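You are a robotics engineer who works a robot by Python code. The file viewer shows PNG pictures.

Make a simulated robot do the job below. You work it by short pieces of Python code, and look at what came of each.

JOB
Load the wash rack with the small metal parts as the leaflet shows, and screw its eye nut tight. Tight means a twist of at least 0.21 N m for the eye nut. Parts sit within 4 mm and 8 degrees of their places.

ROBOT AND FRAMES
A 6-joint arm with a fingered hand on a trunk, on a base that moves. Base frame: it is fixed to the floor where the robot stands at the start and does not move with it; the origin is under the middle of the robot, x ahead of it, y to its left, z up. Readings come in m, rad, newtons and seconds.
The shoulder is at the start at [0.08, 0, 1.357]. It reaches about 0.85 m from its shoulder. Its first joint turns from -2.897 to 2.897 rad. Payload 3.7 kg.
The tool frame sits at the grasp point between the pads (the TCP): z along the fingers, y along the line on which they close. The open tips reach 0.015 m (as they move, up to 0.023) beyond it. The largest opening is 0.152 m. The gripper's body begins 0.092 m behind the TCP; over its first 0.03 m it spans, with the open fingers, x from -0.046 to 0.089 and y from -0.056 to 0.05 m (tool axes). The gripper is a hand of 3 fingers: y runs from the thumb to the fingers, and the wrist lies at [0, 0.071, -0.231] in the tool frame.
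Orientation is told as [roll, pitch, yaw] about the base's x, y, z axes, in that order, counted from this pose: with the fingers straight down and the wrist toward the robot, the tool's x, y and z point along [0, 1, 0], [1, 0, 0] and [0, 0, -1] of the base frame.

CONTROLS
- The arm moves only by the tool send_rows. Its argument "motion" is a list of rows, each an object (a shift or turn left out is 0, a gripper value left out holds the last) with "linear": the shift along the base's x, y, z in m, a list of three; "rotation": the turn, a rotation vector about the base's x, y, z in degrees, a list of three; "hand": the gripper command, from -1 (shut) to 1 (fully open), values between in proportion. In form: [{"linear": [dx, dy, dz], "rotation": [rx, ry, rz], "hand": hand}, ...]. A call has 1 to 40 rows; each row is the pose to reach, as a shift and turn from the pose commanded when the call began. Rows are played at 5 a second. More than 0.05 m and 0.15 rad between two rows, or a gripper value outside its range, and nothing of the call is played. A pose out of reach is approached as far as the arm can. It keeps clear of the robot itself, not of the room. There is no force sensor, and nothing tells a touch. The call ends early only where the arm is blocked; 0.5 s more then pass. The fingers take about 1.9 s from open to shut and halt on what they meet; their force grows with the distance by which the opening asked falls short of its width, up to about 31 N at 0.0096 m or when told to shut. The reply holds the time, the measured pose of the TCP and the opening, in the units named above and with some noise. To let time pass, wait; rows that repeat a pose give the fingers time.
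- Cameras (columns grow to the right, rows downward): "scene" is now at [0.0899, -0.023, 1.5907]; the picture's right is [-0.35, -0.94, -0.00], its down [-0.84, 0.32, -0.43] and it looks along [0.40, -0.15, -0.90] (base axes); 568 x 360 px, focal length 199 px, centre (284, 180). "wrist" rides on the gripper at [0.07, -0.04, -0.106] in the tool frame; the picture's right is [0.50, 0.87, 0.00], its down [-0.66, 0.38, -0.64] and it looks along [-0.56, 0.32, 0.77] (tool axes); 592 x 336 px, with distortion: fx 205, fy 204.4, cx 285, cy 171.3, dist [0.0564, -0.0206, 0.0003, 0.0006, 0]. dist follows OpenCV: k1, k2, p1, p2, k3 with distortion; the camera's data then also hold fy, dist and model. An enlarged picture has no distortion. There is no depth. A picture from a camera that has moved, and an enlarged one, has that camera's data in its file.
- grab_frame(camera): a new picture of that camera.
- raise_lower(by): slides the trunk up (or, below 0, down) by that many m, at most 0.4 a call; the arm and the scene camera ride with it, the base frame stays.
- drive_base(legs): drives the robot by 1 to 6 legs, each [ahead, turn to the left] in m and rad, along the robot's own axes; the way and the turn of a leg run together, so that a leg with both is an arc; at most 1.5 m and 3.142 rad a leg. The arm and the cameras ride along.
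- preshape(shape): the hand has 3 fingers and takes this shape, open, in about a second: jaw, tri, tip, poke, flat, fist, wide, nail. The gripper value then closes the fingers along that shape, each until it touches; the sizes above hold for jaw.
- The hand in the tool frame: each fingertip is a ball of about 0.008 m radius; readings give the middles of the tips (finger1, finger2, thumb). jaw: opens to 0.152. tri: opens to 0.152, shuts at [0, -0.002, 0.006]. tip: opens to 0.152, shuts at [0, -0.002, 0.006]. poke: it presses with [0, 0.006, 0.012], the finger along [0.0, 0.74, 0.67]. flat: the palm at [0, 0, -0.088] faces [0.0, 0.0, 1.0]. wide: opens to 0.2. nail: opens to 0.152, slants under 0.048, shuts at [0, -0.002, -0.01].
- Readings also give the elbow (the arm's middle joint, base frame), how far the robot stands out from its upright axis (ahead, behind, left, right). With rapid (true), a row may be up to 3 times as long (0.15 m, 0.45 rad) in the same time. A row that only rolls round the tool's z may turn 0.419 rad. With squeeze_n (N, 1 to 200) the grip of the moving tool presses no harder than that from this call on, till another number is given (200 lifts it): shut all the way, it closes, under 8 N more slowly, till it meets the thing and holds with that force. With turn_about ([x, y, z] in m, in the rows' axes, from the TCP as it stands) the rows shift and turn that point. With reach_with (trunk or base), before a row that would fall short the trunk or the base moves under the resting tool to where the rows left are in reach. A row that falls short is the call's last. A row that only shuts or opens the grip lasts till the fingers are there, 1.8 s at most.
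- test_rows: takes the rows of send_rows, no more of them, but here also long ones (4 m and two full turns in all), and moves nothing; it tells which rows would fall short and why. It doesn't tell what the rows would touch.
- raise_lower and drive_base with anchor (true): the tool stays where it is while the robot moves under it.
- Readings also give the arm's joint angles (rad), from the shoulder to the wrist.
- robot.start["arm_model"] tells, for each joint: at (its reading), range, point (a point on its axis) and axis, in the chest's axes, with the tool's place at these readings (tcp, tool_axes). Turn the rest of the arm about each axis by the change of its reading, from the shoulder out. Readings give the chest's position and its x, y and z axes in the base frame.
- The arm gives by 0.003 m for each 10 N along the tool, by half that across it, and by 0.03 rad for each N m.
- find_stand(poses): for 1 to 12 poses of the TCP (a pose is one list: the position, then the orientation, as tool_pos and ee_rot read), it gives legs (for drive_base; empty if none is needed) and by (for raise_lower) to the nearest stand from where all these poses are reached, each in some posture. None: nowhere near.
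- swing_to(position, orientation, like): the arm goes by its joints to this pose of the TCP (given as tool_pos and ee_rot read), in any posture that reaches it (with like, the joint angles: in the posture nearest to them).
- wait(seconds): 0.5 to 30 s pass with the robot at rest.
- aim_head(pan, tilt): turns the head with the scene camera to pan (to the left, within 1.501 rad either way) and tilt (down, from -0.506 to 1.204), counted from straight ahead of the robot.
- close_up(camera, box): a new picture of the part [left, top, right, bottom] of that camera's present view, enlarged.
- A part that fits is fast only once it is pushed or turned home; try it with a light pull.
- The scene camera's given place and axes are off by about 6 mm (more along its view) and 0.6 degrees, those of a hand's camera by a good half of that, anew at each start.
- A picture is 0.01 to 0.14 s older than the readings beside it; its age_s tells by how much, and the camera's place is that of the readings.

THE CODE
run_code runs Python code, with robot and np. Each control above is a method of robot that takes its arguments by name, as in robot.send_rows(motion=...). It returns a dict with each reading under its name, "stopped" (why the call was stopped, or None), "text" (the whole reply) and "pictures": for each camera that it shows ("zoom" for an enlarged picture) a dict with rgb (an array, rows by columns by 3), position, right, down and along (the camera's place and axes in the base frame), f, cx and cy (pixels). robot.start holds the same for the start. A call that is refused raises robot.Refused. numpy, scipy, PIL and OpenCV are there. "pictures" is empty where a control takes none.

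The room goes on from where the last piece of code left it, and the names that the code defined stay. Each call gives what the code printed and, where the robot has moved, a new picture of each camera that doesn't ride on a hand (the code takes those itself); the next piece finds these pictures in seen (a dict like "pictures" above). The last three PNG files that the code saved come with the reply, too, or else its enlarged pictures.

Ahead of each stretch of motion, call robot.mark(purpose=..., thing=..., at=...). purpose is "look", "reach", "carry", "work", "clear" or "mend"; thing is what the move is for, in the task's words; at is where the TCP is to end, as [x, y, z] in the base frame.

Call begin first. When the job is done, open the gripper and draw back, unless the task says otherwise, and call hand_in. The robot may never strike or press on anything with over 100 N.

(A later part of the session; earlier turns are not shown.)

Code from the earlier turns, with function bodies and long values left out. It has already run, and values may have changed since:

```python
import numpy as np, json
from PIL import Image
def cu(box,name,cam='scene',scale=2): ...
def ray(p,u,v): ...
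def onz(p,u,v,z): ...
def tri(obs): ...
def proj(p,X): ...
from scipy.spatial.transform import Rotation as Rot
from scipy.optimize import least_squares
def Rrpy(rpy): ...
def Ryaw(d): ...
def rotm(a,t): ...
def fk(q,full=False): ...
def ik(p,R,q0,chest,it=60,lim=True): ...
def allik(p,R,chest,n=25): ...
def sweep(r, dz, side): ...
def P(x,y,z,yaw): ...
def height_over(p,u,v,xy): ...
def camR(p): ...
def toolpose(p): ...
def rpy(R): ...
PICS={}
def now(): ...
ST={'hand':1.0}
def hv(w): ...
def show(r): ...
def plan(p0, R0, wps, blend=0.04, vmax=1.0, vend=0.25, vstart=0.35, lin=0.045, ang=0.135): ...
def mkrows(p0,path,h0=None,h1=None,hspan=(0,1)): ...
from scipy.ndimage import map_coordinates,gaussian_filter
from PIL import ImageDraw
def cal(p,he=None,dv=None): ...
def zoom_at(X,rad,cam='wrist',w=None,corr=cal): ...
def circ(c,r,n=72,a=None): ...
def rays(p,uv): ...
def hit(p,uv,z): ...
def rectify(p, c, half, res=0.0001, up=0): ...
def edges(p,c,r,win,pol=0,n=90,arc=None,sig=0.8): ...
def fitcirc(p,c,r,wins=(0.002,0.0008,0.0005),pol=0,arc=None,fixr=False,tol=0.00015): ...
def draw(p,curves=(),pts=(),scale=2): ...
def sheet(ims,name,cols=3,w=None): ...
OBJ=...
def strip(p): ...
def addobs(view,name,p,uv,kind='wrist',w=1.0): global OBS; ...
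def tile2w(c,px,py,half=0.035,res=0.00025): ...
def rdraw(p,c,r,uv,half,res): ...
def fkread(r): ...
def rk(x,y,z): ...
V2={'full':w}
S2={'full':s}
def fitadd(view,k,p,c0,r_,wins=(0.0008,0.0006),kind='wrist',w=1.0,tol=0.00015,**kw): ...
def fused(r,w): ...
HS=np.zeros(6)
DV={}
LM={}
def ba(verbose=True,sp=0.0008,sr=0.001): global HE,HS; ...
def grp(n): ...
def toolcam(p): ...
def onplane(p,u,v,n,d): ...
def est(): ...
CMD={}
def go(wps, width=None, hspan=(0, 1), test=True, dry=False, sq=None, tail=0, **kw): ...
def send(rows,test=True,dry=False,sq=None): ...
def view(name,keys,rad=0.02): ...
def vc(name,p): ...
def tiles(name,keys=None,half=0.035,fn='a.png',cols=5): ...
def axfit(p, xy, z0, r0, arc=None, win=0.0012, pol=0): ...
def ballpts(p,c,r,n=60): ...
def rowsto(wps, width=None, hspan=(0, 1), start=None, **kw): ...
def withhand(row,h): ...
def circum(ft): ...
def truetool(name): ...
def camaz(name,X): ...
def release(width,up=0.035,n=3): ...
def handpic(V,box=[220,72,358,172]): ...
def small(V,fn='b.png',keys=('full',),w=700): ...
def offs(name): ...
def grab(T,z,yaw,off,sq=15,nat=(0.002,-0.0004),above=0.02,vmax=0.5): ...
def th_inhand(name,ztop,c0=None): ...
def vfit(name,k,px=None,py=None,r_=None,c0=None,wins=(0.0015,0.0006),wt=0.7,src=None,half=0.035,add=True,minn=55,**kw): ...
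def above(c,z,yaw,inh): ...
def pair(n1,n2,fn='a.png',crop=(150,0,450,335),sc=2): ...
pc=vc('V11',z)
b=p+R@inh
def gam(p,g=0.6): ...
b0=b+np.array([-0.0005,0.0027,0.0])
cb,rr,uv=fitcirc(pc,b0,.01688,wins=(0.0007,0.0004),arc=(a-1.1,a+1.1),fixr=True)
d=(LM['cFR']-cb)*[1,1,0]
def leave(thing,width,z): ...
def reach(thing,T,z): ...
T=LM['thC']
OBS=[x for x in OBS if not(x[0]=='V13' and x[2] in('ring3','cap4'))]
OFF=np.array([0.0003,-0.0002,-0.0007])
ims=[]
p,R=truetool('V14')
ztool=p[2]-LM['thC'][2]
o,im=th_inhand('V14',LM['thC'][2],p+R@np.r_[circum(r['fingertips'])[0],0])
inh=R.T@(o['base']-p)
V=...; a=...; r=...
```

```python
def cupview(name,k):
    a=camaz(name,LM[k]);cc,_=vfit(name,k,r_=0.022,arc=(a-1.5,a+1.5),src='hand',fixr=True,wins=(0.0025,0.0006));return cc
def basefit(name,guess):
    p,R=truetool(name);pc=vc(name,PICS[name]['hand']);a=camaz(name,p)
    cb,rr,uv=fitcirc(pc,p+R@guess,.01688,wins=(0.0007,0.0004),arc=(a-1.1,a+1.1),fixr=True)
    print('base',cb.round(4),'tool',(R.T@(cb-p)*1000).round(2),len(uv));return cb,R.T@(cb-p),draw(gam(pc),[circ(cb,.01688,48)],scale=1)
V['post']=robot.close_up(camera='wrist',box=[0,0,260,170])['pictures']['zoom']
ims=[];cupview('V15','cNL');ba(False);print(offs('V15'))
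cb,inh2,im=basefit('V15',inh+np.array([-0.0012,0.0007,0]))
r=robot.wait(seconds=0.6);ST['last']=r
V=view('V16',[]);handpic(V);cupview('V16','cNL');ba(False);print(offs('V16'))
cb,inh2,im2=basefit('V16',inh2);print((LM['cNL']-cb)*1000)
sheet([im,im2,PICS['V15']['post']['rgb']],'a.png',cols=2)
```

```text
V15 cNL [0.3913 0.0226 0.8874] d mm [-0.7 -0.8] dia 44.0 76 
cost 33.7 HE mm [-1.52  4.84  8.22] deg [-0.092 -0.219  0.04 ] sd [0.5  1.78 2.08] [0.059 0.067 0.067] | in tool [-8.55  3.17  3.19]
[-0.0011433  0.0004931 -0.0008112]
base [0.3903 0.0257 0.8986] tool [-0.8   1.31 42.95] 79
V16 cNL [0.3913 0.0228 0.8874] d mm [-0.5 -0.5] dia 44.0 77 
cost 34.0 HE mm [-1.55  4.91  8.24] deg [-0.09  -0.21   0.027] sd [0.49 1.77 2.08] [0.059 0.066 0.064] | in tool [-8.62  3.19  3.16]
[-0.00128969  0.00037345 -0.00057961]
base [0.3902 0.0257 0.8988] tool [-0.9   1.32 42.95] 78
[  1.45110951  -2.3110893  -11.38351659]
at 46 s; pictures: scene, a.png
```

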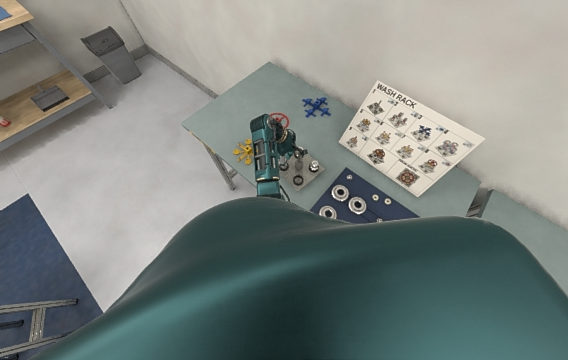

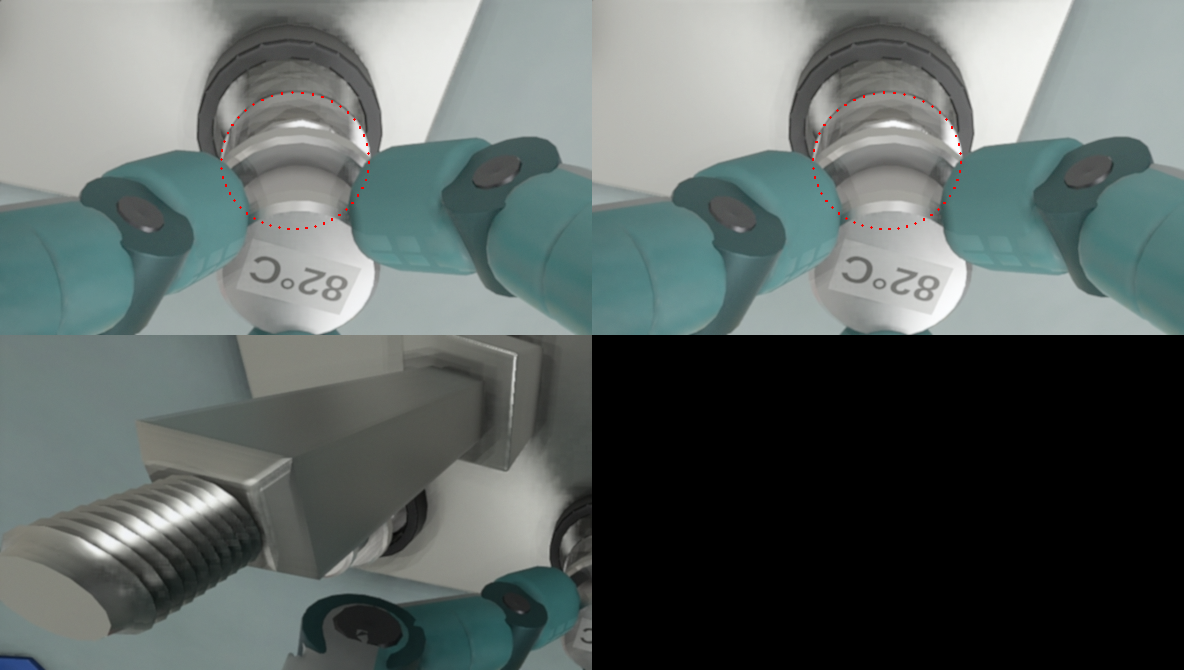

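```python
NV=[16]
def nv(): NV[0]+=1;return 'V%d'%NV[0]
def th_seat(k,cb,inh,yaw,ztool):
    global ims
    for it in range(3):
        d=(LM[k]-cb)*[1,1,0]
        if it>0 and np.linalg.norm(d)<0.0007: break
        g=CMD['p']+d;g[2]+=(LM[k][2]+0.0055)-cb[2]
        send(rowsto([(g,yaw)],vmax=0.06,vstart=0.06,vend=0.04))
        n=nv();V=view(n,[]);handpic(V);ims=[];cupview(n,k);ba(False);cb,inh,im=basefit(n,inh);print('   left mm',((LM[k]-cb)*1000).round(2))
    if np.linalg.norm((LM[k]-cb)[:2])>0.0009: im.save('a.png');return False
    g=CMD['p'].copy();g[2]+=(LM[k][2]-0.012+0.0028-0.0003)-cb[2]
    r=send(rowsto([(g,yaw)],vmax=0.12,vstart=0.08,vend=0.07))
    n2=nv();V=view(n2,[]);handpic(V);pair(n,n2,sc=1);return True
print(th_seat('cNL',cb,inh2,155,ztool))
```

```text
t 46.7 rows 3 stopped None | tcp [0.3937 0.0214 0.936 ] rpy [1.4000e-01 1.0000e-01 1.5499e+02] | off mm [-0.2 -0.3 -0.5] | w 0.0243 chest 1.4193
    3 readings - cmd: [ 0.1 -0.8 -0.2] [-0.1 -0.  -0.5] [-0.4 -0.1 -0.8]
V17 cNL [0.392  0.0234 0.8874] d mm [0.3 0. ] dia 44.0 50 REJECT
cost 34.0 HE mm [-1.55  4.91  8.24] deg [-0.09  -0.21   0.027] sd [0.49 1.77 2.08] [0.059 0.066 0.064] | in tool [-8.62  3.19  3.16]
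base [0.3927 0.0226 0.893 ] tool [-0.76  1.48 42.95] 74
   left mm [-0.97  0.77 -5.6 ]
t 47.4 rows 1 stopped None | tcp [0.3935 0.0227 0.9358] rpy [1.9000e-01 7.0000e-02 1.5497e+02] | off mm [ 0.6  0.2 -0.6] | w 0.0243 chest 1.4193
    3 readings - cmd: [ 0.8 -0.3  0.2] [ 0.6  1.  -1.1] [ 0.5 -0.1 -0.9]
V18 cNL [0.392  0.0233 0.8874] d mm [ 0.3 -0.1] dia 44.0 74 
cost 34.1 HE mm [-1.52  4.91  8.24] deg [-0.089 -0.213  0.031] sd [0.49 1.77 2.08] [0.059 0.065 0.063] | in tool [-8.6   3.21  3.16]
base [0.3922 0.0239 0.8929] tool [-0.75  1.47 42.95] 76
   left mm [-0.47 -0.55 -5.41]
t 48.1 rows 1 stopped None | tcp [0.3927 0.0225 0.9349] rpy [1.70e-01 8.00e-02 1.55e+02] | off mm [ 0.3  0.5 -1.6] | w 0.0243 chest 1.4193
    3 readings - cmd: [ 0.8  0.7 -1.4] [ 0.   1.3 -1.7] [ 0.1 -0.5 -1.7]
V19 cNL [0.3918 0.0234 0.8874] d mm [0.1 0. ] dia 44.0 78 
cost 34.1 HE mm [-1.52  4.9   8.24] deg [-0.089 -0.214  0.032] sd [0.48 1.77 2.08] [0.059 0.064 0.062] | in tool [-8.6   3.21  3.16]
base [0.3916 0.0236 0.8919] tool [-0.75  1.45 42.95] 79
   left mm [ 0.13 -0.25 -4.47]
t 49.4 rows 4 stopped None | tcp [0.3934 0.0219 0.9219] rpy [1.9000e-01 1.0000e-01 1.5498e+02] | off mm [ 1.  -0.  -0.6] | w 0.0246 chest 1.4193
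    3 readings - cmd: [ 1.3 -0.7 -0.2] [ 1.1  0.9 -0.9] [ 0.6 -0.3 -0.8]
True
at 49 s; pictures: scene, a.png
```

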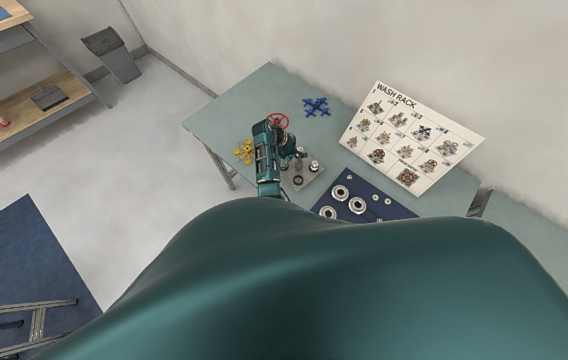

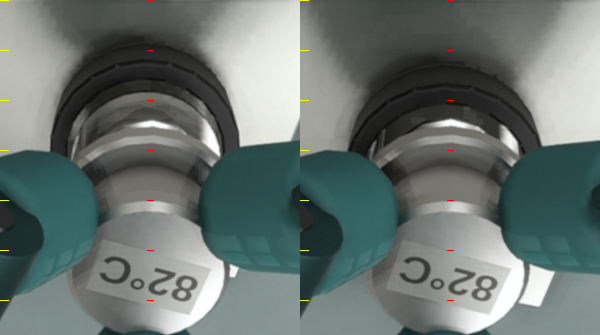

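```python
a=leave('thermostat',0.05,1.045)
T=LM['thD'];reach('thermostat',T,0.919)
r=go([([a[0],a[1],1.05],155),([0.372,-0.12,1.045],155),([T[0]+0.003,T[1]+0.015,0.975],135),([T[0],T[1],0.955],135)],blend=[0.015,0.05,0.02],vend=0.12)
n=nv();V=view(n,['thD','ring3','d4','cap4','d2'],rad=0.025);ims=[]
for k in ('thD','cap4','d2','d4'):
    if k in V:vfit(n,k,add=k!='d4',wins=(0.0015,0.0006) if k!='d4' else (0.003,0.001))
sheet([V['full']['rgb']]+[np.hstack([np.array(i) for i in ims[:3]]),V['d4']['rgb']],'a.png',cols=2);print(n)
```

```text
t 50.7 rows 1 stopped None | tcp [0.3933 0.0218 0.9221] rpy [2.1000e-01 9.0000e-02 1.5496e+02] | off mm [ 0.9 -0.1 -0.4] | w 0.0512 chest 1.4193
    3 readings - cmd: [ 1.3 -0.7  0.2] [ 1.2  0.9 -0.5] [ 0.3 -0.6 -0.9]
t 54.4 rows 16 stopped None | tcp [ 0.3235 -0.3907  0.9548] rpy [ 2.8000e-01 -1.0000e-02  1.3525e+02] | off mm [ 0.4 -0.7 -0.2] | w 0.0512 chest 1.4193
    3 readings - cmd: [ 0.2 -0.9  0.5] [ 1.  -0.2 -0.9] [ 0.  -1.  -0.3]
V21 thD [ 0.323  -0.389   0.9189] d mm [-0.1  1. ] dia 27.4 82 
V21 cap4 [ 0.3132 -0.4431  0.8833] d mm [-0.1  0.3] dia 5.64 90 
V21 d2 [ 0.4417 -0.3306  0.8894] d mm [-0.3  0.1] dia 45.81 79 
V21 d4 [ 0.3278 -0.2553  0.893 ] d mm [ 0.8 -2.3] dia 45.7 31 REJECT
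V21
at 54 s; pictures: scene, a.png
```

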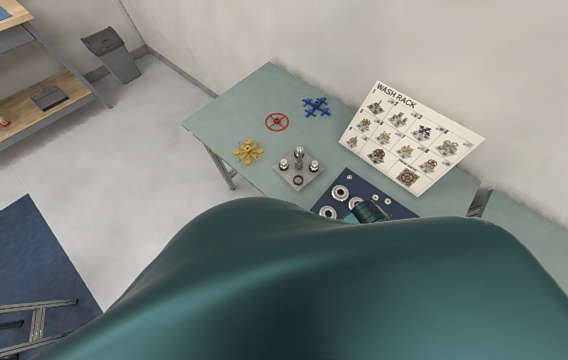

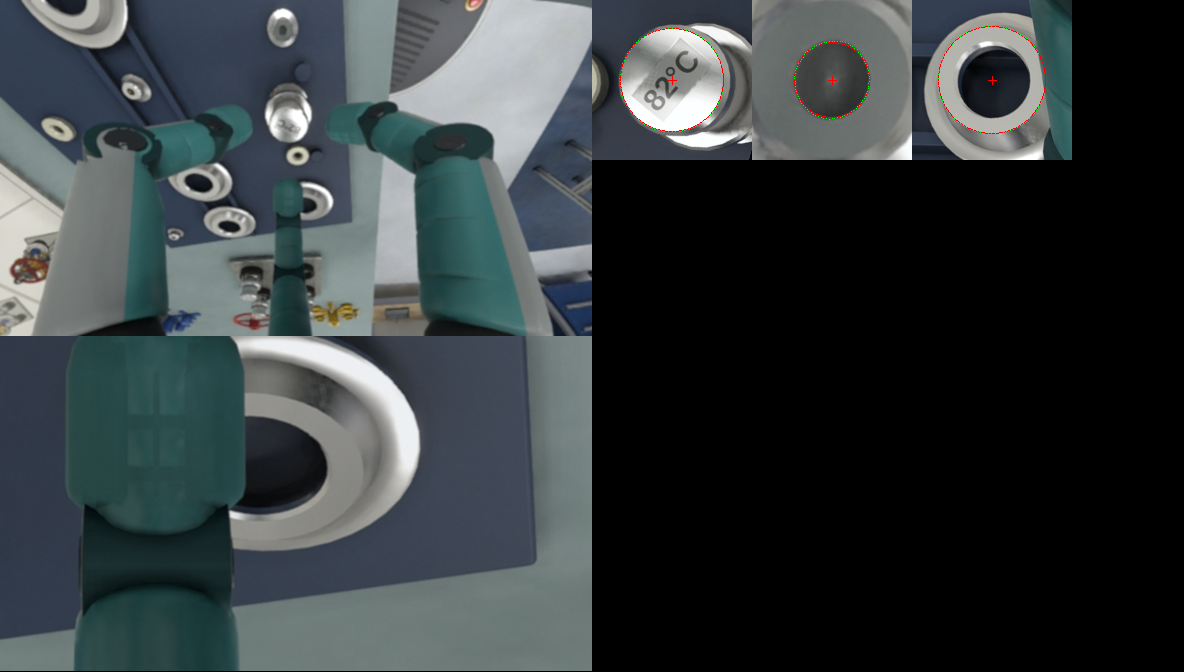

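```python
OBS=[x for x in OBS if not(x[0]=='V21' and x[2] in('thD',))]
OFF=np.array([0.0005,-0.0001,-0.0006])
r=grab(LM['thD'],LM['thD'][2]+0.0002,135,OFF,nat=(0.0003,-0.0003),vmax=0.4)
n1=nv();V=view(n1,['cap4','d2'],rad=0.025);handpic(V);ims=[]
for k in ('d2','cap4'):
    if k in V:vfit(n1,k)
ba(False)
p,R=truetool(n1);ztool=p[2]-LM['thD'][2];print('ztool',ztool)
o,im=th_inhand(n1,LM['thD'][2],p+R@np.r_[circum(r['fingertips'])[0],0])
inh=R.T@(o['base']-p)+[-0.0012,0.0007,0]
if 0.023<r['gripper_width']<0.03 and np.linalg.norm(inh[:2])<0.004:
    c=LM['cNR'];h=above(c,0.9385+ztool,156,inh);a=CMD['p'].copy()
    robot.mark(purpose='carry',thing='thermostat',at=[float(h[0]),float(h[1]),0.921])
    r=go([(a+[0,0,0.05],135),([h[0]-0.004,h[1]-0.012,0.968],156),(h,156)],blend=[0.03,0.02],vend=0.1)
    n2=nv();V=view(n2,[],rad=0.03);handpic(V);pair(n1,n2,'b.png',sc=1)
    cupview(n2,'cNR');ba(False);print(offs(n2));cb,inh2,im2=basefit(n2,inh);print((LM['cNR']-cb)*1000);sheet([im,im2],'a.png',cols=2)
```

```text
t 57.1 rows 4 stopped None | tcp [ 0.3235 -0.3909  0.9182] rpy [2.9000e-01 4.0000e-02 1.3528e+02] | off mm [ 0.9 -1.4 -1.5] | w 0.0258 chest 1.4193
    3 readings - cmd: [ 1.1 -1.7 -1.5] [ 0.8 -0.6 -1.2] [ 0.8 -1.9 -1.8]
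[[0.0164, 0.0105, 0.005], [-0.0184, 0.011, 0.0065], [0.0001, -0.0195, 0.0071]] (array([-0.00114576,  0.00060503]), np.float64(0.020143588533587577))
V22 d2 [ 0.4417 -0.3305  0.8894] d mm [-0.3  0.1] dia 45.86 51 REJECT
V22 cap4 [ 0.3131 -0.4435  0.8833] d mm [-0.3 -0.1] dia 5.53 90 
cost 34.2 HE mm [-1.54  4.88  8.21] deg [-0.09  -0.22   0.035] sd [0.46 1.77 2.08] [0.058 0.061 0.059] | in tool [-8.58  3.17  3.15]
ztool -0.0006206483086008685
flange [ 0.324  -0.3894  0.9017] tool [-0.0014  0.0008  0.0165] 86
cham [ 0.3242 -0.389   0.9178] tool [-0.0016  0.0009  0.0004] 83
base [ 0.3238 -0.3899  0.8765] tool [-0.0009  0.0006  0.0417] 89
t 60.0 rows 12 stopped None | tcp [ 0.377  -0.0729  0.9367] rpy [ 3.0000e-02 -6.0000e-02  1.5598e+02] | off mm [-0.   1.  -1.8] | w 0.0263 chest 1.4193
    3 readings - cmd: [ 0.   0.7 -1.4] [-0.1  1.8 -2. ] [ 0.   0.3 -2. ]
V23 cNR [ 0.377  -0.072   0.8874] d mm [-0.3 -0.5] dia 44.0 33 REJECT
cost 34.2 HE mm [-1.54  4.88  8.21] deg [-0.09  -0.22   0.035] sd [0.46 1.77 2.08] [0.058 0.061 0.059] | in tool [-8.58  3.17  3.15]
[-1.07412709e-05  9.58587561e-04 -1.80157000e-03]
base [ 0.3772 -0.071   0.895 ] tool [-1.78  0.54 41.67] 41
[ 0.01553609 -0.45335425 -7.57963622]
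at 60 s; pictures: scene, b.png, a.png
```

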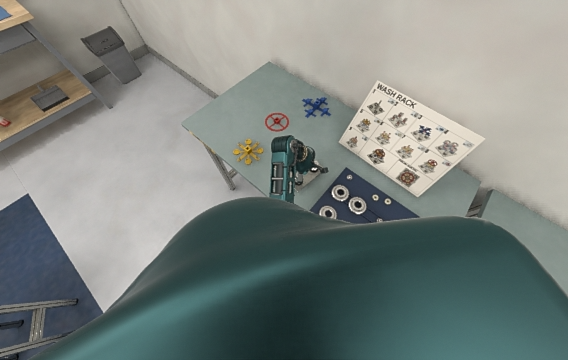

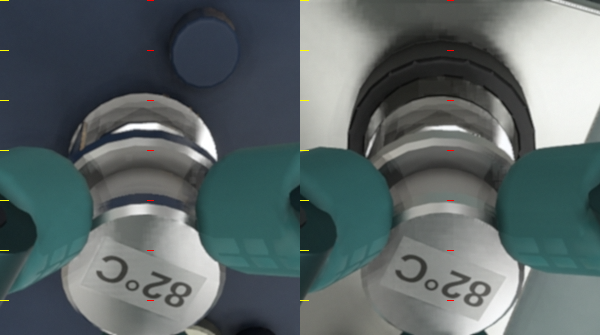

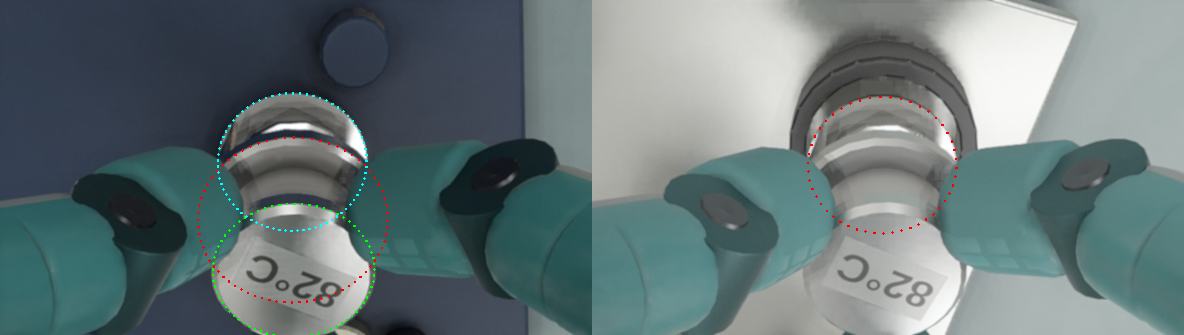

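```python
def cupview(name,k):
    a=camaz(name,LM[k]);best=None
    pc=vc(name,PICS[name]['hand'])
    for dr in (-0.0008,0,0.0008):
        c0=LM[k]+dr*np.array([np.cos(a),np.sin(a),0])
        try:c,rr,uv=fitcirc(pc,c0,0.022,wins=(0.001,0.0006),arc=(a-1.5,a+1.5),fixr=True)
        except Exception: continue
        if best is None or len(uv)>best[0]:best=(len(uv),c)
    return vfit(name,k,c0=best[1],r_=0.022,arc=(a-1.5,a+1.5),src='hand',fixr=True,wins=(0.0006,),minn=45)[0]
cupview(n2,'cNR');ba(False);cb,inh2,im2=basefit(n2,inh2+[0.0003,0,0]);print((LM['cNR']-cb)*1000,offs(n2))
d=(LM['cNR']-cb)*[1,1,0];o_=offs(n2)
g=CMD['p']+d+0.6*(o_-OFF)*[1,1,0];print(g-CMD['p'])
g2=g.copy();g2[2]+=(LM['cNR'][2]+0.0042)-cb[2]+(o_-OFF)[2]*0.5
r=send(rowsto([(g2,156)],vmax=0.05,vstart=0.04,vend=0.04))
n=nv();V=view(n,[]);handpic(V);cupview(n,'cNR');ba(False);cb,inh2,im=basefit(n,inh2);print('left',(LM['cNR']-cb)*1000)
if np.linalg.norm((LM['cNR']-cb)[:2])<0.0008:
    g=CMD['p'].copy();g[2]+=(LM['cNR'][2]-0.012+0.0025)-cb[2]
    r=send(rowsto([(g,156)],vmax=0.12,vstart=0.08,vend=0.07))
    n2=nv();V=view(n2,[]);handpic(V);pair(n,n2,sc=1)
else: im.save('a.png')
```

```text
V23 cNR [ 0.377  -0.0718  0.8874] d mm [-0.3 -0.4] dia 44.0 75 
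cost 34.3 HE mm [-1.56  4.89  8.22] deg [-0.088 -0.218  0.032] sd [0.46 1.77 2.08] [0.058 0.061 0.058] | in tool [-8.6   3.16  3.16]
base [ 0.3776 -0.0708  0.8951] tool [-1.8   0.39 41.67] 81
[-0.39427873 -0.6718132  -7.71522128] [ 0.00022729  0.00120875 -0.0016976 ]
[-0.00055791  0.00011344  0.        ]
t 61.1 rows 3 stopped None | tcp [ 0.377  -0.0729  0.9342] rpy [ 1.0000e-02 -6.0000e-02  1.5601e+02] | off mm [ 0.5  0.8 -0.2] | w 0.0263 chest 1.4193
    3 readings - cmd: [0.8 0.7 0.4] [ 0.5  1.7 -0.3] [ 0.3  0.1 -0.6]
V24 cNR [ 0.3773 -0.0715  0.8874] d mm [ 0. -0.] dia 44.0 74 
cost 34.3 HE mm [-1.56  4.89  8.22] deg [-0.088 -0.218  0.032] sd [0.46 1.77 2.08] [0.058 0.061 0.058] | in tool [-8.6   3.17  3.16]
base [ 0.3774 -0.0712  0.8926] tool [-1.7   0.25 41.67] 83
left [-0.18740748 -0.3038582  -5.1754226 ]
t 62.4 rows 4 stopped None | tcp [ 0.3765 -0.074   0.9201] rpy [ 2.0000e-02 -2.0000e-02  1.5596e+02] | off mm [ 0.  -0.3  0.4] | w 0.0266 chest 1.4194
    3 readings - cmd: [ 1.4 -0.2  1.6] [-0.5  0.   0.7] [-0.8 -0.8 -1.2]
at 62 s; pictures: scene, a.png
```

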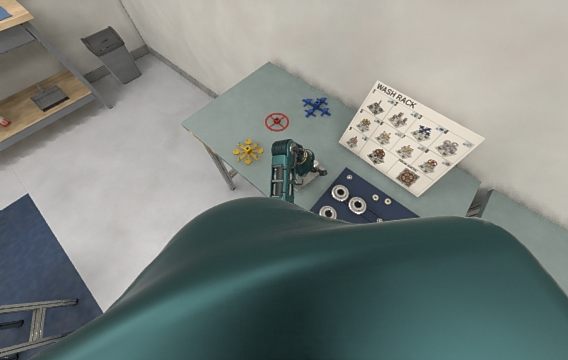

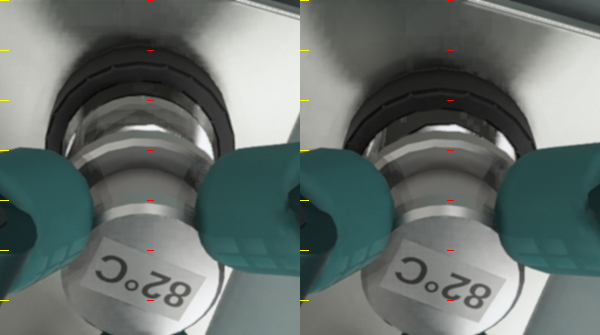

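```python
def sc(name,p): return cal(p,HS,DV.get(name,np.zeros(6)))
ps=sc('S2',S2['blue']);pw=vc('V2',V2['blue'])
f1=568/800;f2=592/800
X,res=tri([(ps,(1230-800)*f1,(755.5-507)*f1),(pw,(1123.5-800)*f2,(708-452)*f2)]);print('blue top',X,res);BL=X
ps=sc('S2',S2['yel']);pw=vc('V2',V2['yel'])
X,res=tri([(ps,(1201-800)*f1,(263)*f1),(pw,(443)*f2,(683-452)*f2)]);print('yel top',X,res);YE=X
ps=sc('S2',S2['red'])
X=onz(ps,411*f1,(764-507)*f1,0.89);print(X);RE=X
def grid(im,res,step=0.01,lab=True):
    im=Image.fromarray(im) if isinstance(im,np.ndarray) else im;d=ImageDraw.Draw(im);n=im.width/2
    d.line([n-5,n,n+5,n],fill='red');d.line([n,n-5,n,n+5],fill='red');return im
sheet([grid(rectify(sc('S2',S2['blue']),BL,0.03,0.00015),0),grid(rectify(vc('V2',V2['blue']),BL,0.03,0.00015),0),grid(rectify(sc('S2',S2['blue']),[BL[0],BL[1],0.875],0.11,0.00055),0),
 grid(rectify(sc('S2',S2['yel']),YE,0.03,0.00015),0),grid(rectify(vc('V2',V2['yel']),YE,0.03,0.00015),0),grid(rectify(sc('S2',S2['yel']),[YE[0],YE[1],0.875],0.11,0.00055),0)],'a.png')
```

```text
blue top [0.79766076 0.1258793  0.90057085] [0.0006 0.0006]
yel top [0.35309795 0.21045679 0.89342454] [0.0015 0.0015]
[0.57839782 0.22268761 0.89      ]
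at 62 s; pictures: a.png
```

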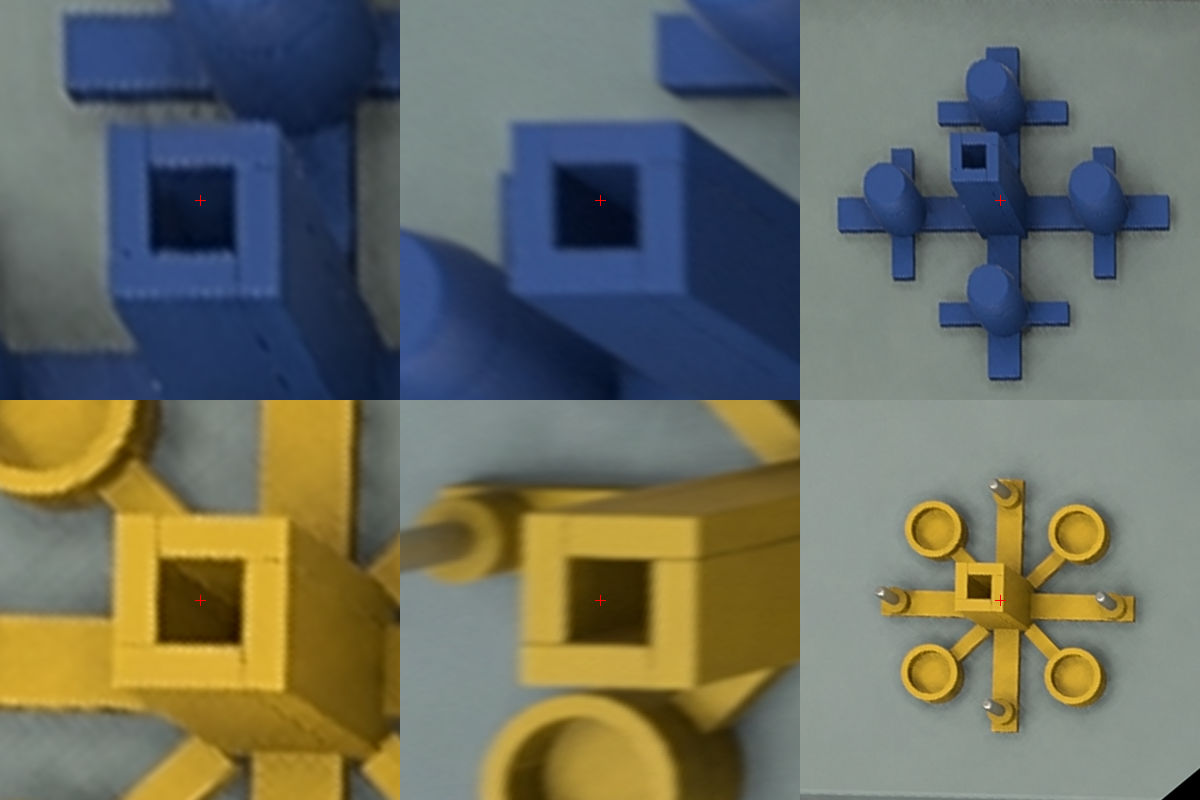

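```python
def endpose(legs,x=-0.0207,y=-0.33,h=np.radians(59.71)):
    for a,t in legs:
        if abs(t)<1e-6: x+=a*np.cos(h);y+=a*np.sin(h)
        else: x+=a/t*(np.sin(h+t)-np.sin(h));y-=a/t*(np.cos(h+t)-np.cos(h));h+=t
    return round(x,3),round(y,3),round(np.degrees(h),1)
for x in (0.79,0.86,0.93,1.0):
    r=robot.find_stand(poses=[P(x,.124,.905,160),P(x,.124,.97,160)]);print(x,r['legs'],r['by'],endpose(r['legs']) if r['legs'] else None)
pw=vc('V21',PICS['V21']['full'])
print('edge',onz(pw,388,5,0.87).round(3),onz(pw,374,300,0.87).round(3))
pp=vc('V15',PICS['V15']['post']);Image.fromarray(gam(pp,0.7)['rgb']).resize((1480,838),Image.BICUBIC).save('a.png')
print({k:LM[k].round(4) for k in ('cFL','cFR','cNL','cNR','stud')})
RC=np.mean([LM[k] for k in ('cFL','cFR','cNL','cNR')],0);d=(LM['cFL']+LM['cFR']-LM['cNL']-LM['cNR'])/2;d2=(LM['cFL']+LM['cNL']-LM['cFR']-LM['cNR'])/2
print(RC,np.degrees(np.arctan2(d[1],d[0])),np.degrees(np.arctan2(-d2[0],d2[1])),np.linalg.norm(d),np.linalg.norm(d2))
```

```text
0.79 [[0.45, 0.0], [0.0, -0.524]] -0.1 (np.float64(0.206), np.float64(0.059), np.float64(29.7))
0.86 [[0.0, -0.166], [0.4562, 0.0], [0.0, -0.881]] -0.2 (np.float64(0.271), np.float64(0.02), np.float64(-0.3))
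0.93 [[0.6, 0.0], [0.0, -1.047]] -0.2 (np.float64(0.282), np.float64(0.188), np.float64(-0.3))
1.0 None None None
edge [ 0.239 -0.436  0.87 ] [0.246 0.134 0.87 ]
{'cFL': array([0.4867, 0.0085, 0.8874]), 'cFR': array([ 0.472 , -0.0865,  0.8874]), 'cNL': array([0.3918, 0.0233, 0.8874]), 'cNR': array([ 0.3772, -0.0715,  0.8874]), 'stud': array([ 0.4316, -0.0318,  1.0229])}
[ 0.43193322 -0.03153048  0.88739352] -8.921118710703194 -8.768381103489737 0.09604045628565404 0.09602848470527546
at 62 s; pictures: scene, a.png
```

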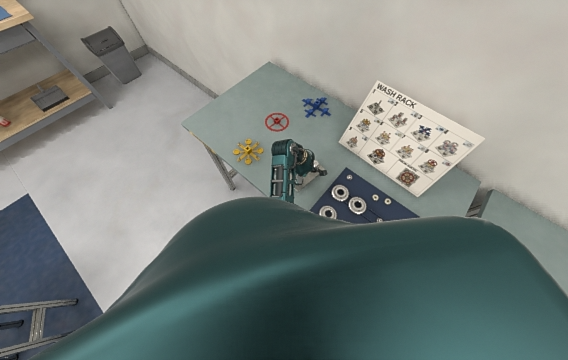

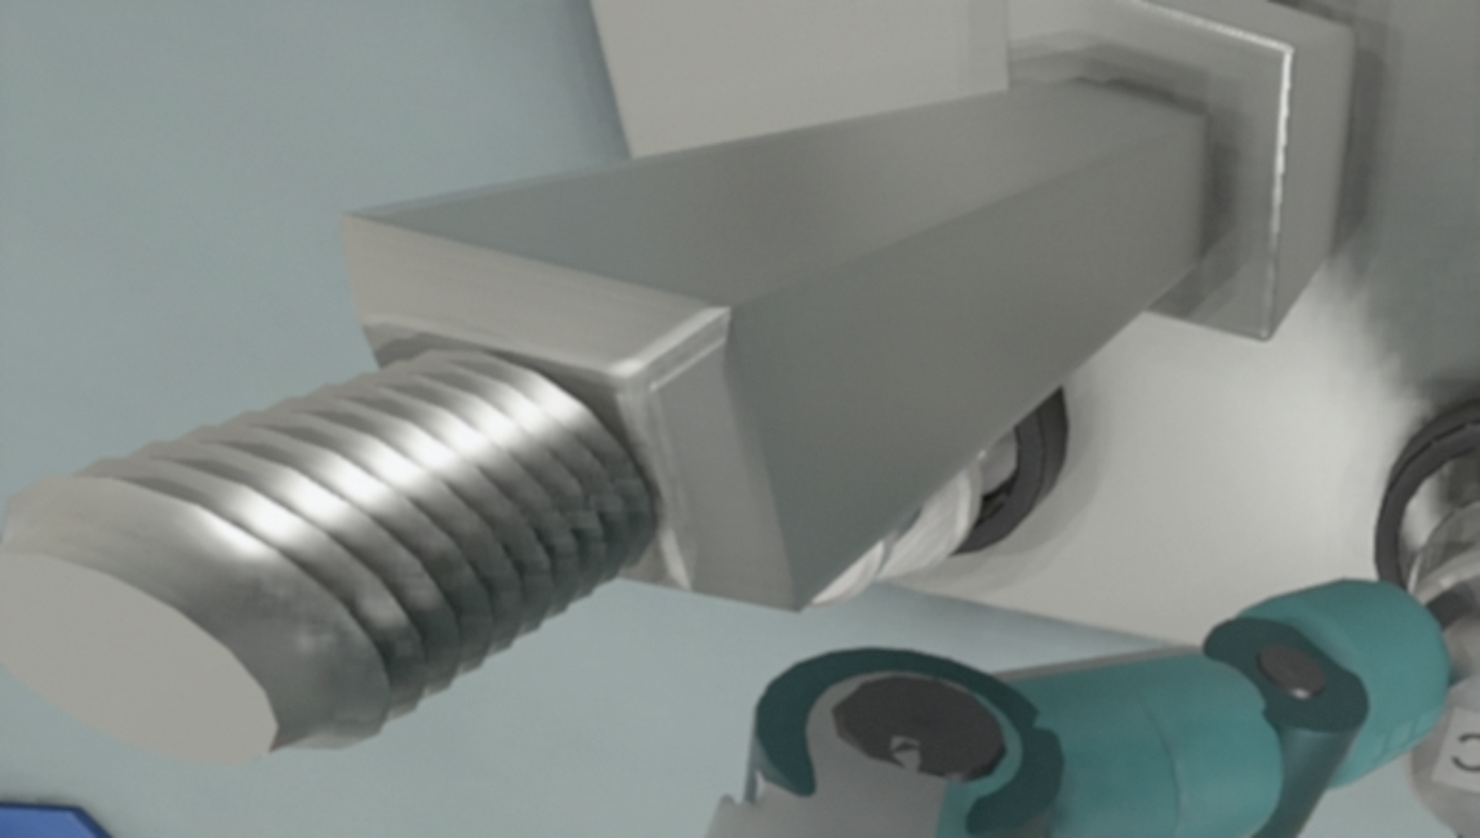

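```python
RA=np.radians(-8.85)
def cornerhit(p,u,v,az,c=None):
    c=RC if c is None else c
    e=np.array([np.cos(az),np.sin(az),0]);n=np.array([-e[1],e[0],0]);X=onplane(p,u,v,n,n@c);return round(((X-c)@e)/np.sqrt(2)*2000,2),round(X[2],4)
for nm,(u,v),az in (('shoulder SE',(345,215),-45),('shoulder NW',(800,610),135),('chamfer SE',(367,325),-45),('chamfer NW',(690,590),135),('block NW',(1270,335),135),('post foot NW',(1203,258),135)):
    print(nm,cornerhit(pp,u/2.5,v/2.5,np.radians(az)+RA))
print('stud top',height_over(pp,110/2.5,655/2.5,RC))
S_B=np.array(endpose([[0.31,-0.489]]));print(S_B)
hB=np.radians(S_B[2]);shB=S_B[:2]+0.08*np.array([np.cos(hB),np.sin(hB)])
hA=np.radians(59.71);shA=np.array([-0.0207,-0.33])+0.08*np.array([np.cos(hA),np.sin(hA)])
BL=np.array([0.7905,0.1237,0.907]);Q=Rot.from_euler('z',hA-hB).as_matrix()[:2,:2]
pre=shA+Q@(BL[:2]-shB);yawpre=165.3+np.degrees(hA-hB);print(pre,yawpre,np.linalg.norm(BL[:2]-shB))
for z_ in (1.06,0.95,0.9):
    print(z_,ik([pre[0],pre[1],z_],Ryaw(yawpre) ,[0.3,0.8,0,1.2,-0.5,-1.4,-2.4],(0,0,0),1)[1] if False else '',end='')
a=CMD['p'].copy()
wps=[(a+[0,0,0.06],156),([a[0]-0.03,a[1]-0.01,1.05],158),([0.33,0.05,1.055],180),([pre[0],pre[1],1.05],yawpre)]
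go(wps,blend=[0.03,0.04,0.05],dry=True)
go(wps+[([pre[0],pre[1],0.9],yawpre)],blend=[0.03,0.04,0.05,0.01],dry=True)
```

```text
shoulder SE (np.float64(10.63), np.float64(1.006))
shoulder NW (np.float64(12.85), np.float64(1.006))
chamfer SE (np.float64(6.35), np.float64(1.0091))
chamfer NW (np.float64(8.87), np.float64(1.0091))
block NW (np.float64(25.81), np.float64(0.9275))
post foot NW (np.float64(12.79), np.float64(0.9314))
stud top (np.float64(1.02281430756494), np.float64(0.00043207121036882486))
[ 0.194 -0.11  31.7  ]
[0.39617784 0.15645741] 193.31 0.5621192860413832
1.06 0.95 0.9 11 rows; TEST: every row is in reach
fingertips at the last pose, as now bent (base frame): [[0.391, 0.137, 1.043], [0.381, 0.172, 1.044], [0.416, 0.161, 1.044]]
15 rows; TEST: every row is in reach
fingertips at the last pose, as now bent (base frame): [[0.391, 0.137, 0.893], [0.381, 0.172, 0.894], [0.416, 0.161, 0.894]]
at 62 s; pictures: scene
```

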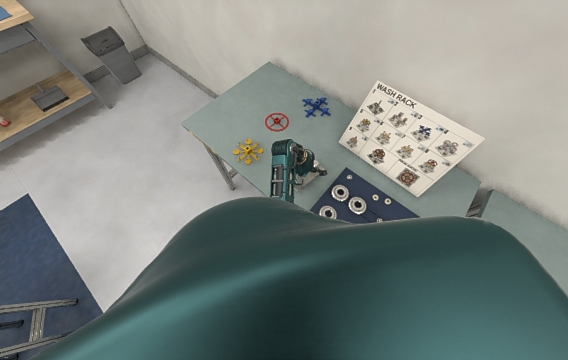

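```python
a=leave('thermostat',0.05,1.05)
reach('blue spider',BL,0.905)
r=go(wps,blend=[0.03,0.04,0.05],vend=0.2)
OBJ['yel']=np.array([0.3498,0.2061,0.90]);OBJ['red']=np.array([0.578,0.222,0.89]);OBJ['blue']=BL
n=nv();V=view(n,['yel','red'],rad=0.08);NYEL=n;print(n,list(V))
s=robot.grab_frame(camera='scene')['pictures']['scene']
small(V,'a.png',keys=[k for k in V],w=592)
def drive(legs):
    r0=ST['last'];C0=np.array(r0['chest axes']).T;c0=np.array(r0['chest position'])
    r=robot.drive_base(legs=legs);ST['last']=r
    C1=np.array(r['chest axes']).T;c1=np.array(r['chest position'])
    dh=np.arctan2(C1[1,0],C1[0,0])-np.arctan2(C0[1,0],C0[0,0]);Q=Rot.from_euler('z',dh).as_matrix()
    z=CMD['p'][2];CMD['p']=c1+Q@(CMD['p']-c0);CMD['p'][2]=z;CMD['R']=Q@CMD['R']
    p,R=est();print('t',r['time_s'],'stopped',r['stopped'],'chest',c1,round(np.degrees(np.arctan2(C1[1,0],C1[0,0])),2),C1[:2,2],'cmd',CMD['p'].round(4),rpy(CMD['R']).round(2),'est',p.round(4),rpy(R).round(2))
    if r['stopped']:print(r['text'])
    return r
r=drive([[0.31,-0.489]])
n=nv();V=view(n,['blue'],rad=0.1);small(V,'b.png',keys=[k for k in V],w=592);print(n)
```

```text
t 63.7 rows 1 stopped None | tcp [ 0.3769 -0.0742  0.9194] rpy [-1.0000e-02 -6.0000e-02  1.5596e+02] | off mm [ 0.4 -0.4 -0.4] | w 0.0508 chest 1.4193
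    3 readings - cmd: [ 0.9 -0.5  0.9] [ 0.5 -0.5 -0.7] [-0.1 -0.3 -1.3]
t 66.4 rows 11 stopped None | tcp [0.3948 0.1568 1.0509] rpy [ 1.5000e-01  5.0000e-02 -1.6678e+02] | off mm [-1.4  0.4  0.9] | w 0.051 chest 1.4193
    3 readings - cmd: [-1.4  0.3  1.4] [-1.4  0.7  0.6] [-1.4 -0.   0.6]
V26 ['full', 'yel']
t 68.9 stopped None chest [ 0.1937 -0.1111  1.4195] 31.65 [0.0014 0.0004] cmd [0.7901 0.122  1.05  ] [  0.     0.   165.25] est [0.788  0.122  1.0491] [1.6000e-01 7.0000e-02 1.6518e+02]
V27
at 69 s; pictures: scene, a.png, b.png
```

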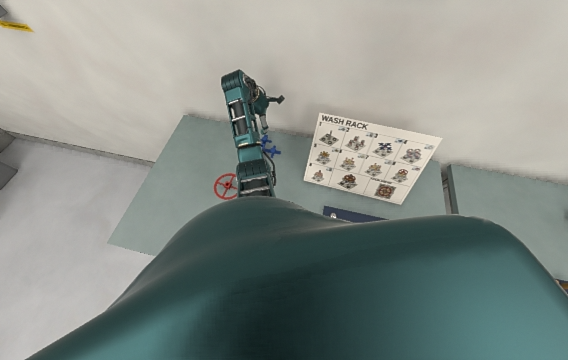

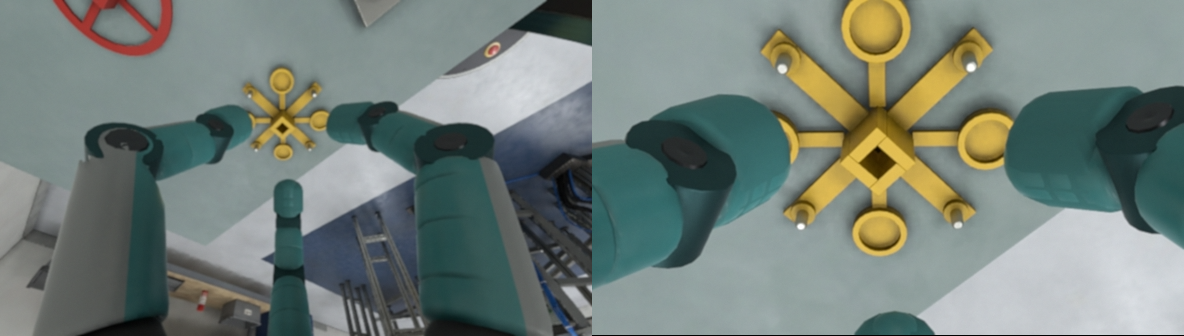

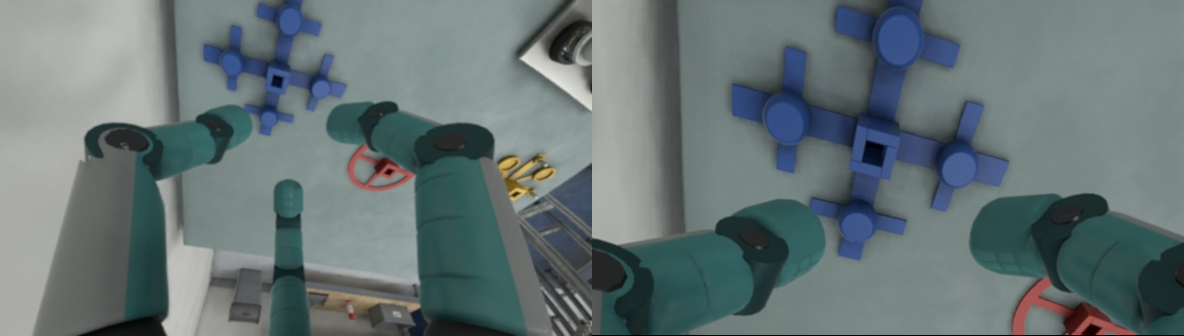

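```python
V['hub']=zoom_at(onz(vc(n,V['full']),278,80,0.907),0.02,w=V['full']);V['red']=zoom_at(OBJ['red'],0.06,w=V['full'])
pc=vc(n,V['blue']);ph=vc(n,V['hub'])
c1=onz(vc(n,V['full']),278,80,0.907);print(c1)
def ruler(im,half,step):
    im=Image.fromarray(im);d=ImageDraw.Draw(im);N=im.width;res=2*half/N
    for k in range(-int(half/step),int(half/step)+1):
        t=N/2+k*step/res;L=10 if k%5==0 else 4
        d.line([t,0,t,L],fill='yellow');d.line([0,t,L,t],fill='yellow')
    d.line([N/2-5,N/2,N/2+5,N/2],fill='red');d.line([N/2,N/2-5,N/2,N/2+5],fill='red');return im
sheet([ruler(rectify(ph,c1,0.03,0.0001),0.03,0.002),ruler(rectify(pc,[c1[0],c1[1],0.873],0.1,0.0002*5/3),0.1,0.01)],'a.png',cols=2)
```

```text
[0.79804738 0.12409387 0.907     ]
at 69 s; pictures: a.png
```

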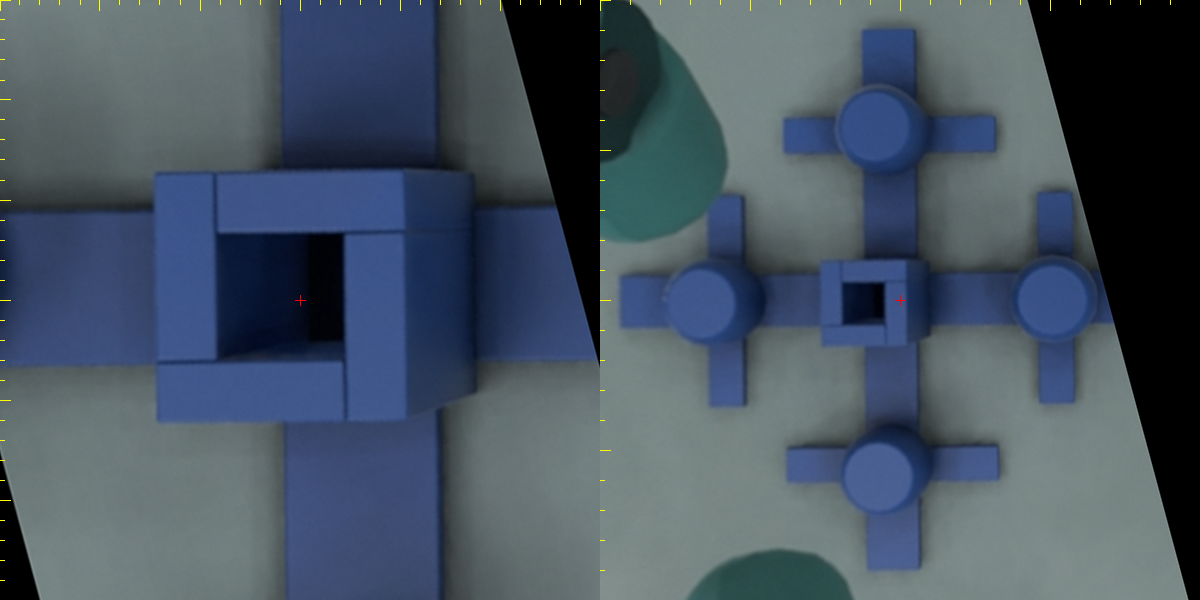

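```python
def rot4(segs):
    out=[]
    for k in range(4):
        Q=Rot.from_euler('z',k*np.pi/2).as_matrix();out+=[(Q@np.array(a),Q@np.array(b)) for a,b in segs]
    return out
def hubsegs(q):
    a,b,H=q['a'],q['b'],q['H']
    return [((a,-a*.85,H),(a,a*.85,H)),((b,-b*.75,H),(b,b*.75,H))]
def blue_model(q):
    t,w,L,rp,cw,cl=q['t'],q['w'],q['L'],q['rp'],q['cw'],q['cl']
    s=hubsegs(q)
    for sg in (1,-1):
        s+=[((.02,sg*w,t),(.036,sg*w,t)),((.075,sg*w,t),(L-.002,sg*w,t)),((rp+cw,sg*.02,t),(rp+cw,sg*(cl-.002),t)),((rp-cw,sg*.02,t),(rp-cw,sg*(cl-.002),t)),((rp-cw*.7,sg*cl,t),(rp+cw*.7,sg*cl,t))]
    s+=[((L,-w*.8,t),(L,w*.8,t))]
    return rot4(s)
def poseR(q): return Rot.from_euler('xyz',[q.get('rx',0),q.get('ry',0),0]).as_matrix()@Rot.from_euler('z',q['yaw']).as_matrix()
def mpts(model,q,ns=6):
    S=np.array(model(q));t=np.linspace(0,1,ns)
    X=(S[:,0,None,:]*(1-t)[None,:,None]+S[:,1,None,:]*t[None,:,None]).reshape(-1,3)
    D=np.repeat(S[:,1]-S[:,0],ns,0);D/=np.linalg.norm(D,axis=1)[:,None]
    R=poseR(q);return X@R.T+np.array([q['x'],q['y'],q['z']]),D@R.T
def findedges(p,X,D,win,near=0.0):
    uv=proj(p,X);tn=proj(p,X+D*1e-4)-uv;tn/=np.linalg.norm(tn,axis=1)[:,None];nn=np.stack([-tn[:,1],tn[:,0]],1)
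    dep=(X-p['position'])@p['along'];s=p['f']/np.maximum(dep,1e-3)
    im=p['rgb'].astype(float);H,W=im.shape[:2];t=np.linspace(-1,1,33)
    ok=(dep>0)&(uv[:,0]>5)&(uv[:,0]<W-5)&(uv[:,1]>5)&(uv[:,1]<H-5)
    ww=np.maximum(win*s,2.0)
    G=[gaussian_filter(im[...,k],0.7) for k in range(3)];pr=0
    for off in (-1.5,0,1.5):
        Q=uv[:,None,:]+nn[:,None,:]*(t[None,:]*ww[:,None])[...,None]+off*tn[:,None,:]
        pr=pr+np.stack([map_coordinates(g,[Q[...,1]-.5,Q[...,0]-.5],order=1,mode='nearest') for g in G],-1)/3
    g=np.linalg.norm(np.gradient(pr,axis=1),axis=2)/(ww[:,None]/16);g=gaussian_filter(g,(0,0.8))
    gw=g*(1-near*t**2)[None,:]
    j=gw[:,1:-1].argmax(1)+1;i=np.arange(len(X));den=g[i,j-1]-2*g[i,j]+g[i,j+1]
    dj=np.where(den<0,0.5*(g[i,j-1]-g[i,j+1])/np.minimum(den,-1e-9),0).clip(-1,1)
    ok&=(j>1)&(j<31)&(g[i,j]>2.5)
    E=uv+nn*((t[j]+dj/16)*ww)[:,None]
    return ok,E,nn,s
def mfit(model,q,pics,free,wins=(0.002,0.001,0.0005),prior=None,tol=0.00012,verbose=True,ns=6):
    q=dict(q)
    for win in wins:
        X,D=mpts(model,q,ns);F=[findedges(p,X,D,win,0.5) for p in pics]
        def res(x):
            qq=dict(q);qq.update(zip(free,x));X,_=mpts(model,qq,ns);out=[]
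            for p,(ok,E,nn,s) in zip(pics,F):
                e=(((proj(p,X[ok])-E[ok])*nn[ok]).sum(1)/s[ok])/max(tol,win/6);out.append(np.sign(e)*np.sqrt(np.log1p(e*e)))
            if prior: out.append([(qq[k]-m)/sd for k,(m,sd) in prior.items()])
            return np.concatenate(out)
        s=least_squares(res,[q[k] for k in free],x_scale=[0.02 if k in('yaw','rx','ry') else 1e-3 for k in free]);q.update(zip(free,s.x))
    if verbose: print({k:round(float(np.degrees(q[k]) if k in('yaw','rx','ry') else q[k]*1000),2) for k in free},'inl',int((np.abs(s.fun)<1).sum()),'/',len(s.fun))
    return q
def mdraw(p,model,q,scale=1,extra=()): return draw(p,[mpts(model,q,5)[0]]+list(extra),scale=scale)
QB=dict(x=.7984,y=.1267,z=.870,yaw=np.radians(0.5),a=.0125,b=.0064,H=.035,t=.003,w=.00885,L=.09,rp=.055,cw=.0059,cl=.035)
QB=mfit(blue_model,QB,[pc,ph],['x','y','yaw','a','b','H','w','L','rp','cw','cl'],wins=(0.001,0.0005))
NB0=n
yawg=165+np.degrees(QB['yaw'])
reach('blue spider',[QB['x'],QB['y']],0.903)
g=np.array([QB['x']-0.0018,QB['y']-0.0018,0.935])
r=go([(g+[0,0,0.02],yawg),(g,yawg)],blend=0.015,vend=0.12,width=0.056)
n=nv();V=view(n,[]);V['hub']=zoom_at([QB['x'],QB['y'],0.9],0.02,w=V['full']);V['blue']=zoom_at([QB['x'],QB['y'],0.88],0.09,w=V['full'])
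pics=[pc,ph,vc(n,V['hub']),vc(n,V['blue'])]
q2=mfit(blue_model,QB,pics[2:],['x','y','yaw','z','H'],wins=(0.003,0.0015,0.0006))
sheet([mdraw(pics[2],blue_model,q2),mdraw(pics[3],blue_model,q2)],'a.png',cols=2);print(n)
```

```text
{'x': 798.12, 'y': 127.34, 'yaw': 0.5, 'a': 12.71, 'b': 6.52, 'H': 32.76, 'w': 8.65, 'L': 90.26, 'rp': 55.07, 'cw': 5.77, 'cl': 35.18} inl 280 / 412
t 70.4 rows 6 stopped None | tcp [0.7934 0.1254 0.9354] rpy [1.0000e-01 1.4000e-01 1.6515e+02] | off mm [-2.9 -0.2  0.4] | w 0.0563 chest 1.4199
    3 readings - cmd: [-2.9 -0.7  0.4] [-2.9 -0.   0.4] [-3.   0.3  0.5]
{'x': 798.96, 'y': 127.45, 'yaw': 0.49, 'z': 868.25, 'H': 33.15} inl 238 / 347
V28
at 70 s; pictures: scene, a.png
```

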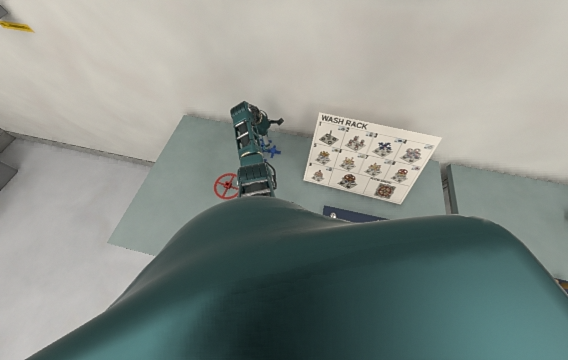

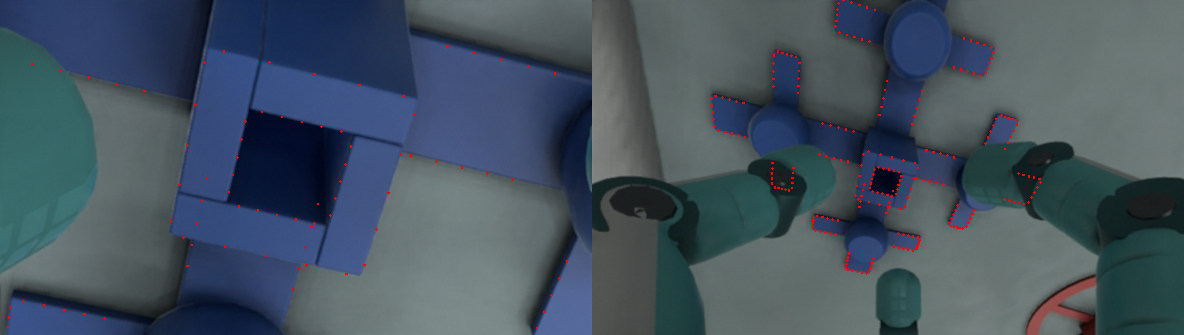

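```python
uv=np.array([(209,49),(417,98),(362,275),(170,231)],float);ui=np.array([(250,109),(356,137),(327,228),(228,201)],float)
for z_ in (0.902,0.905,0.908,0.911):
    X=hit(pics[2],uv,z_);Xi=hit(pics[2],ui,z_);print(z_,X.mean(0).round(4),np.linalg.norm(X-np.roll(X,1,0),axis=1).mean().round(5),np.linalg.norm(Xi-np.roll(Xi,1,0),axis=1).mean().round(5))
q3=dict(q2);q3.update(H=0.0385,a=.0124,b=.0064)
q3=mfit(blue_model,q3,pics[2:],['x','y','yaw','z','H','a','b'],wins=(0.001,0.0005))
q4=mfit(blue_model,q3,pics[:2],['x','y','yaw','z','H','a','b'],wins=(0.0012,0.0005))
sheet([mdraw(pics[2],blue_model,q3),mdraw(pics[1],blue_model,q4)],'a.png',cols=2)
```

```text
0.902 [0.799  0.1269 0.902 ] 0.02499 0.0129
0.905 [0.7993 0.1254 0.905 ] 0.02444 0.01262
0.908 [0.7996 0.1239 0.908 ] 0.02389 0.01233
0.911 [0.8    0.1223 0.911 ] 0.02334 0.01205
{'x': 798.97, 'y': 127.45, 'yaw': 0.49, 'z': 868.25, 'H': 33.62, 'a': 12.72, 'b': 6.49} inl 230 / 323
{'x': 798.14, 'y': 127.39, 'yaw': 0.51, 'z': 869.94, 'H': 32.69, 'a': 12.73, 'b': 6.52} inl 278 / 414
at 70 s; pictures: a.png
```

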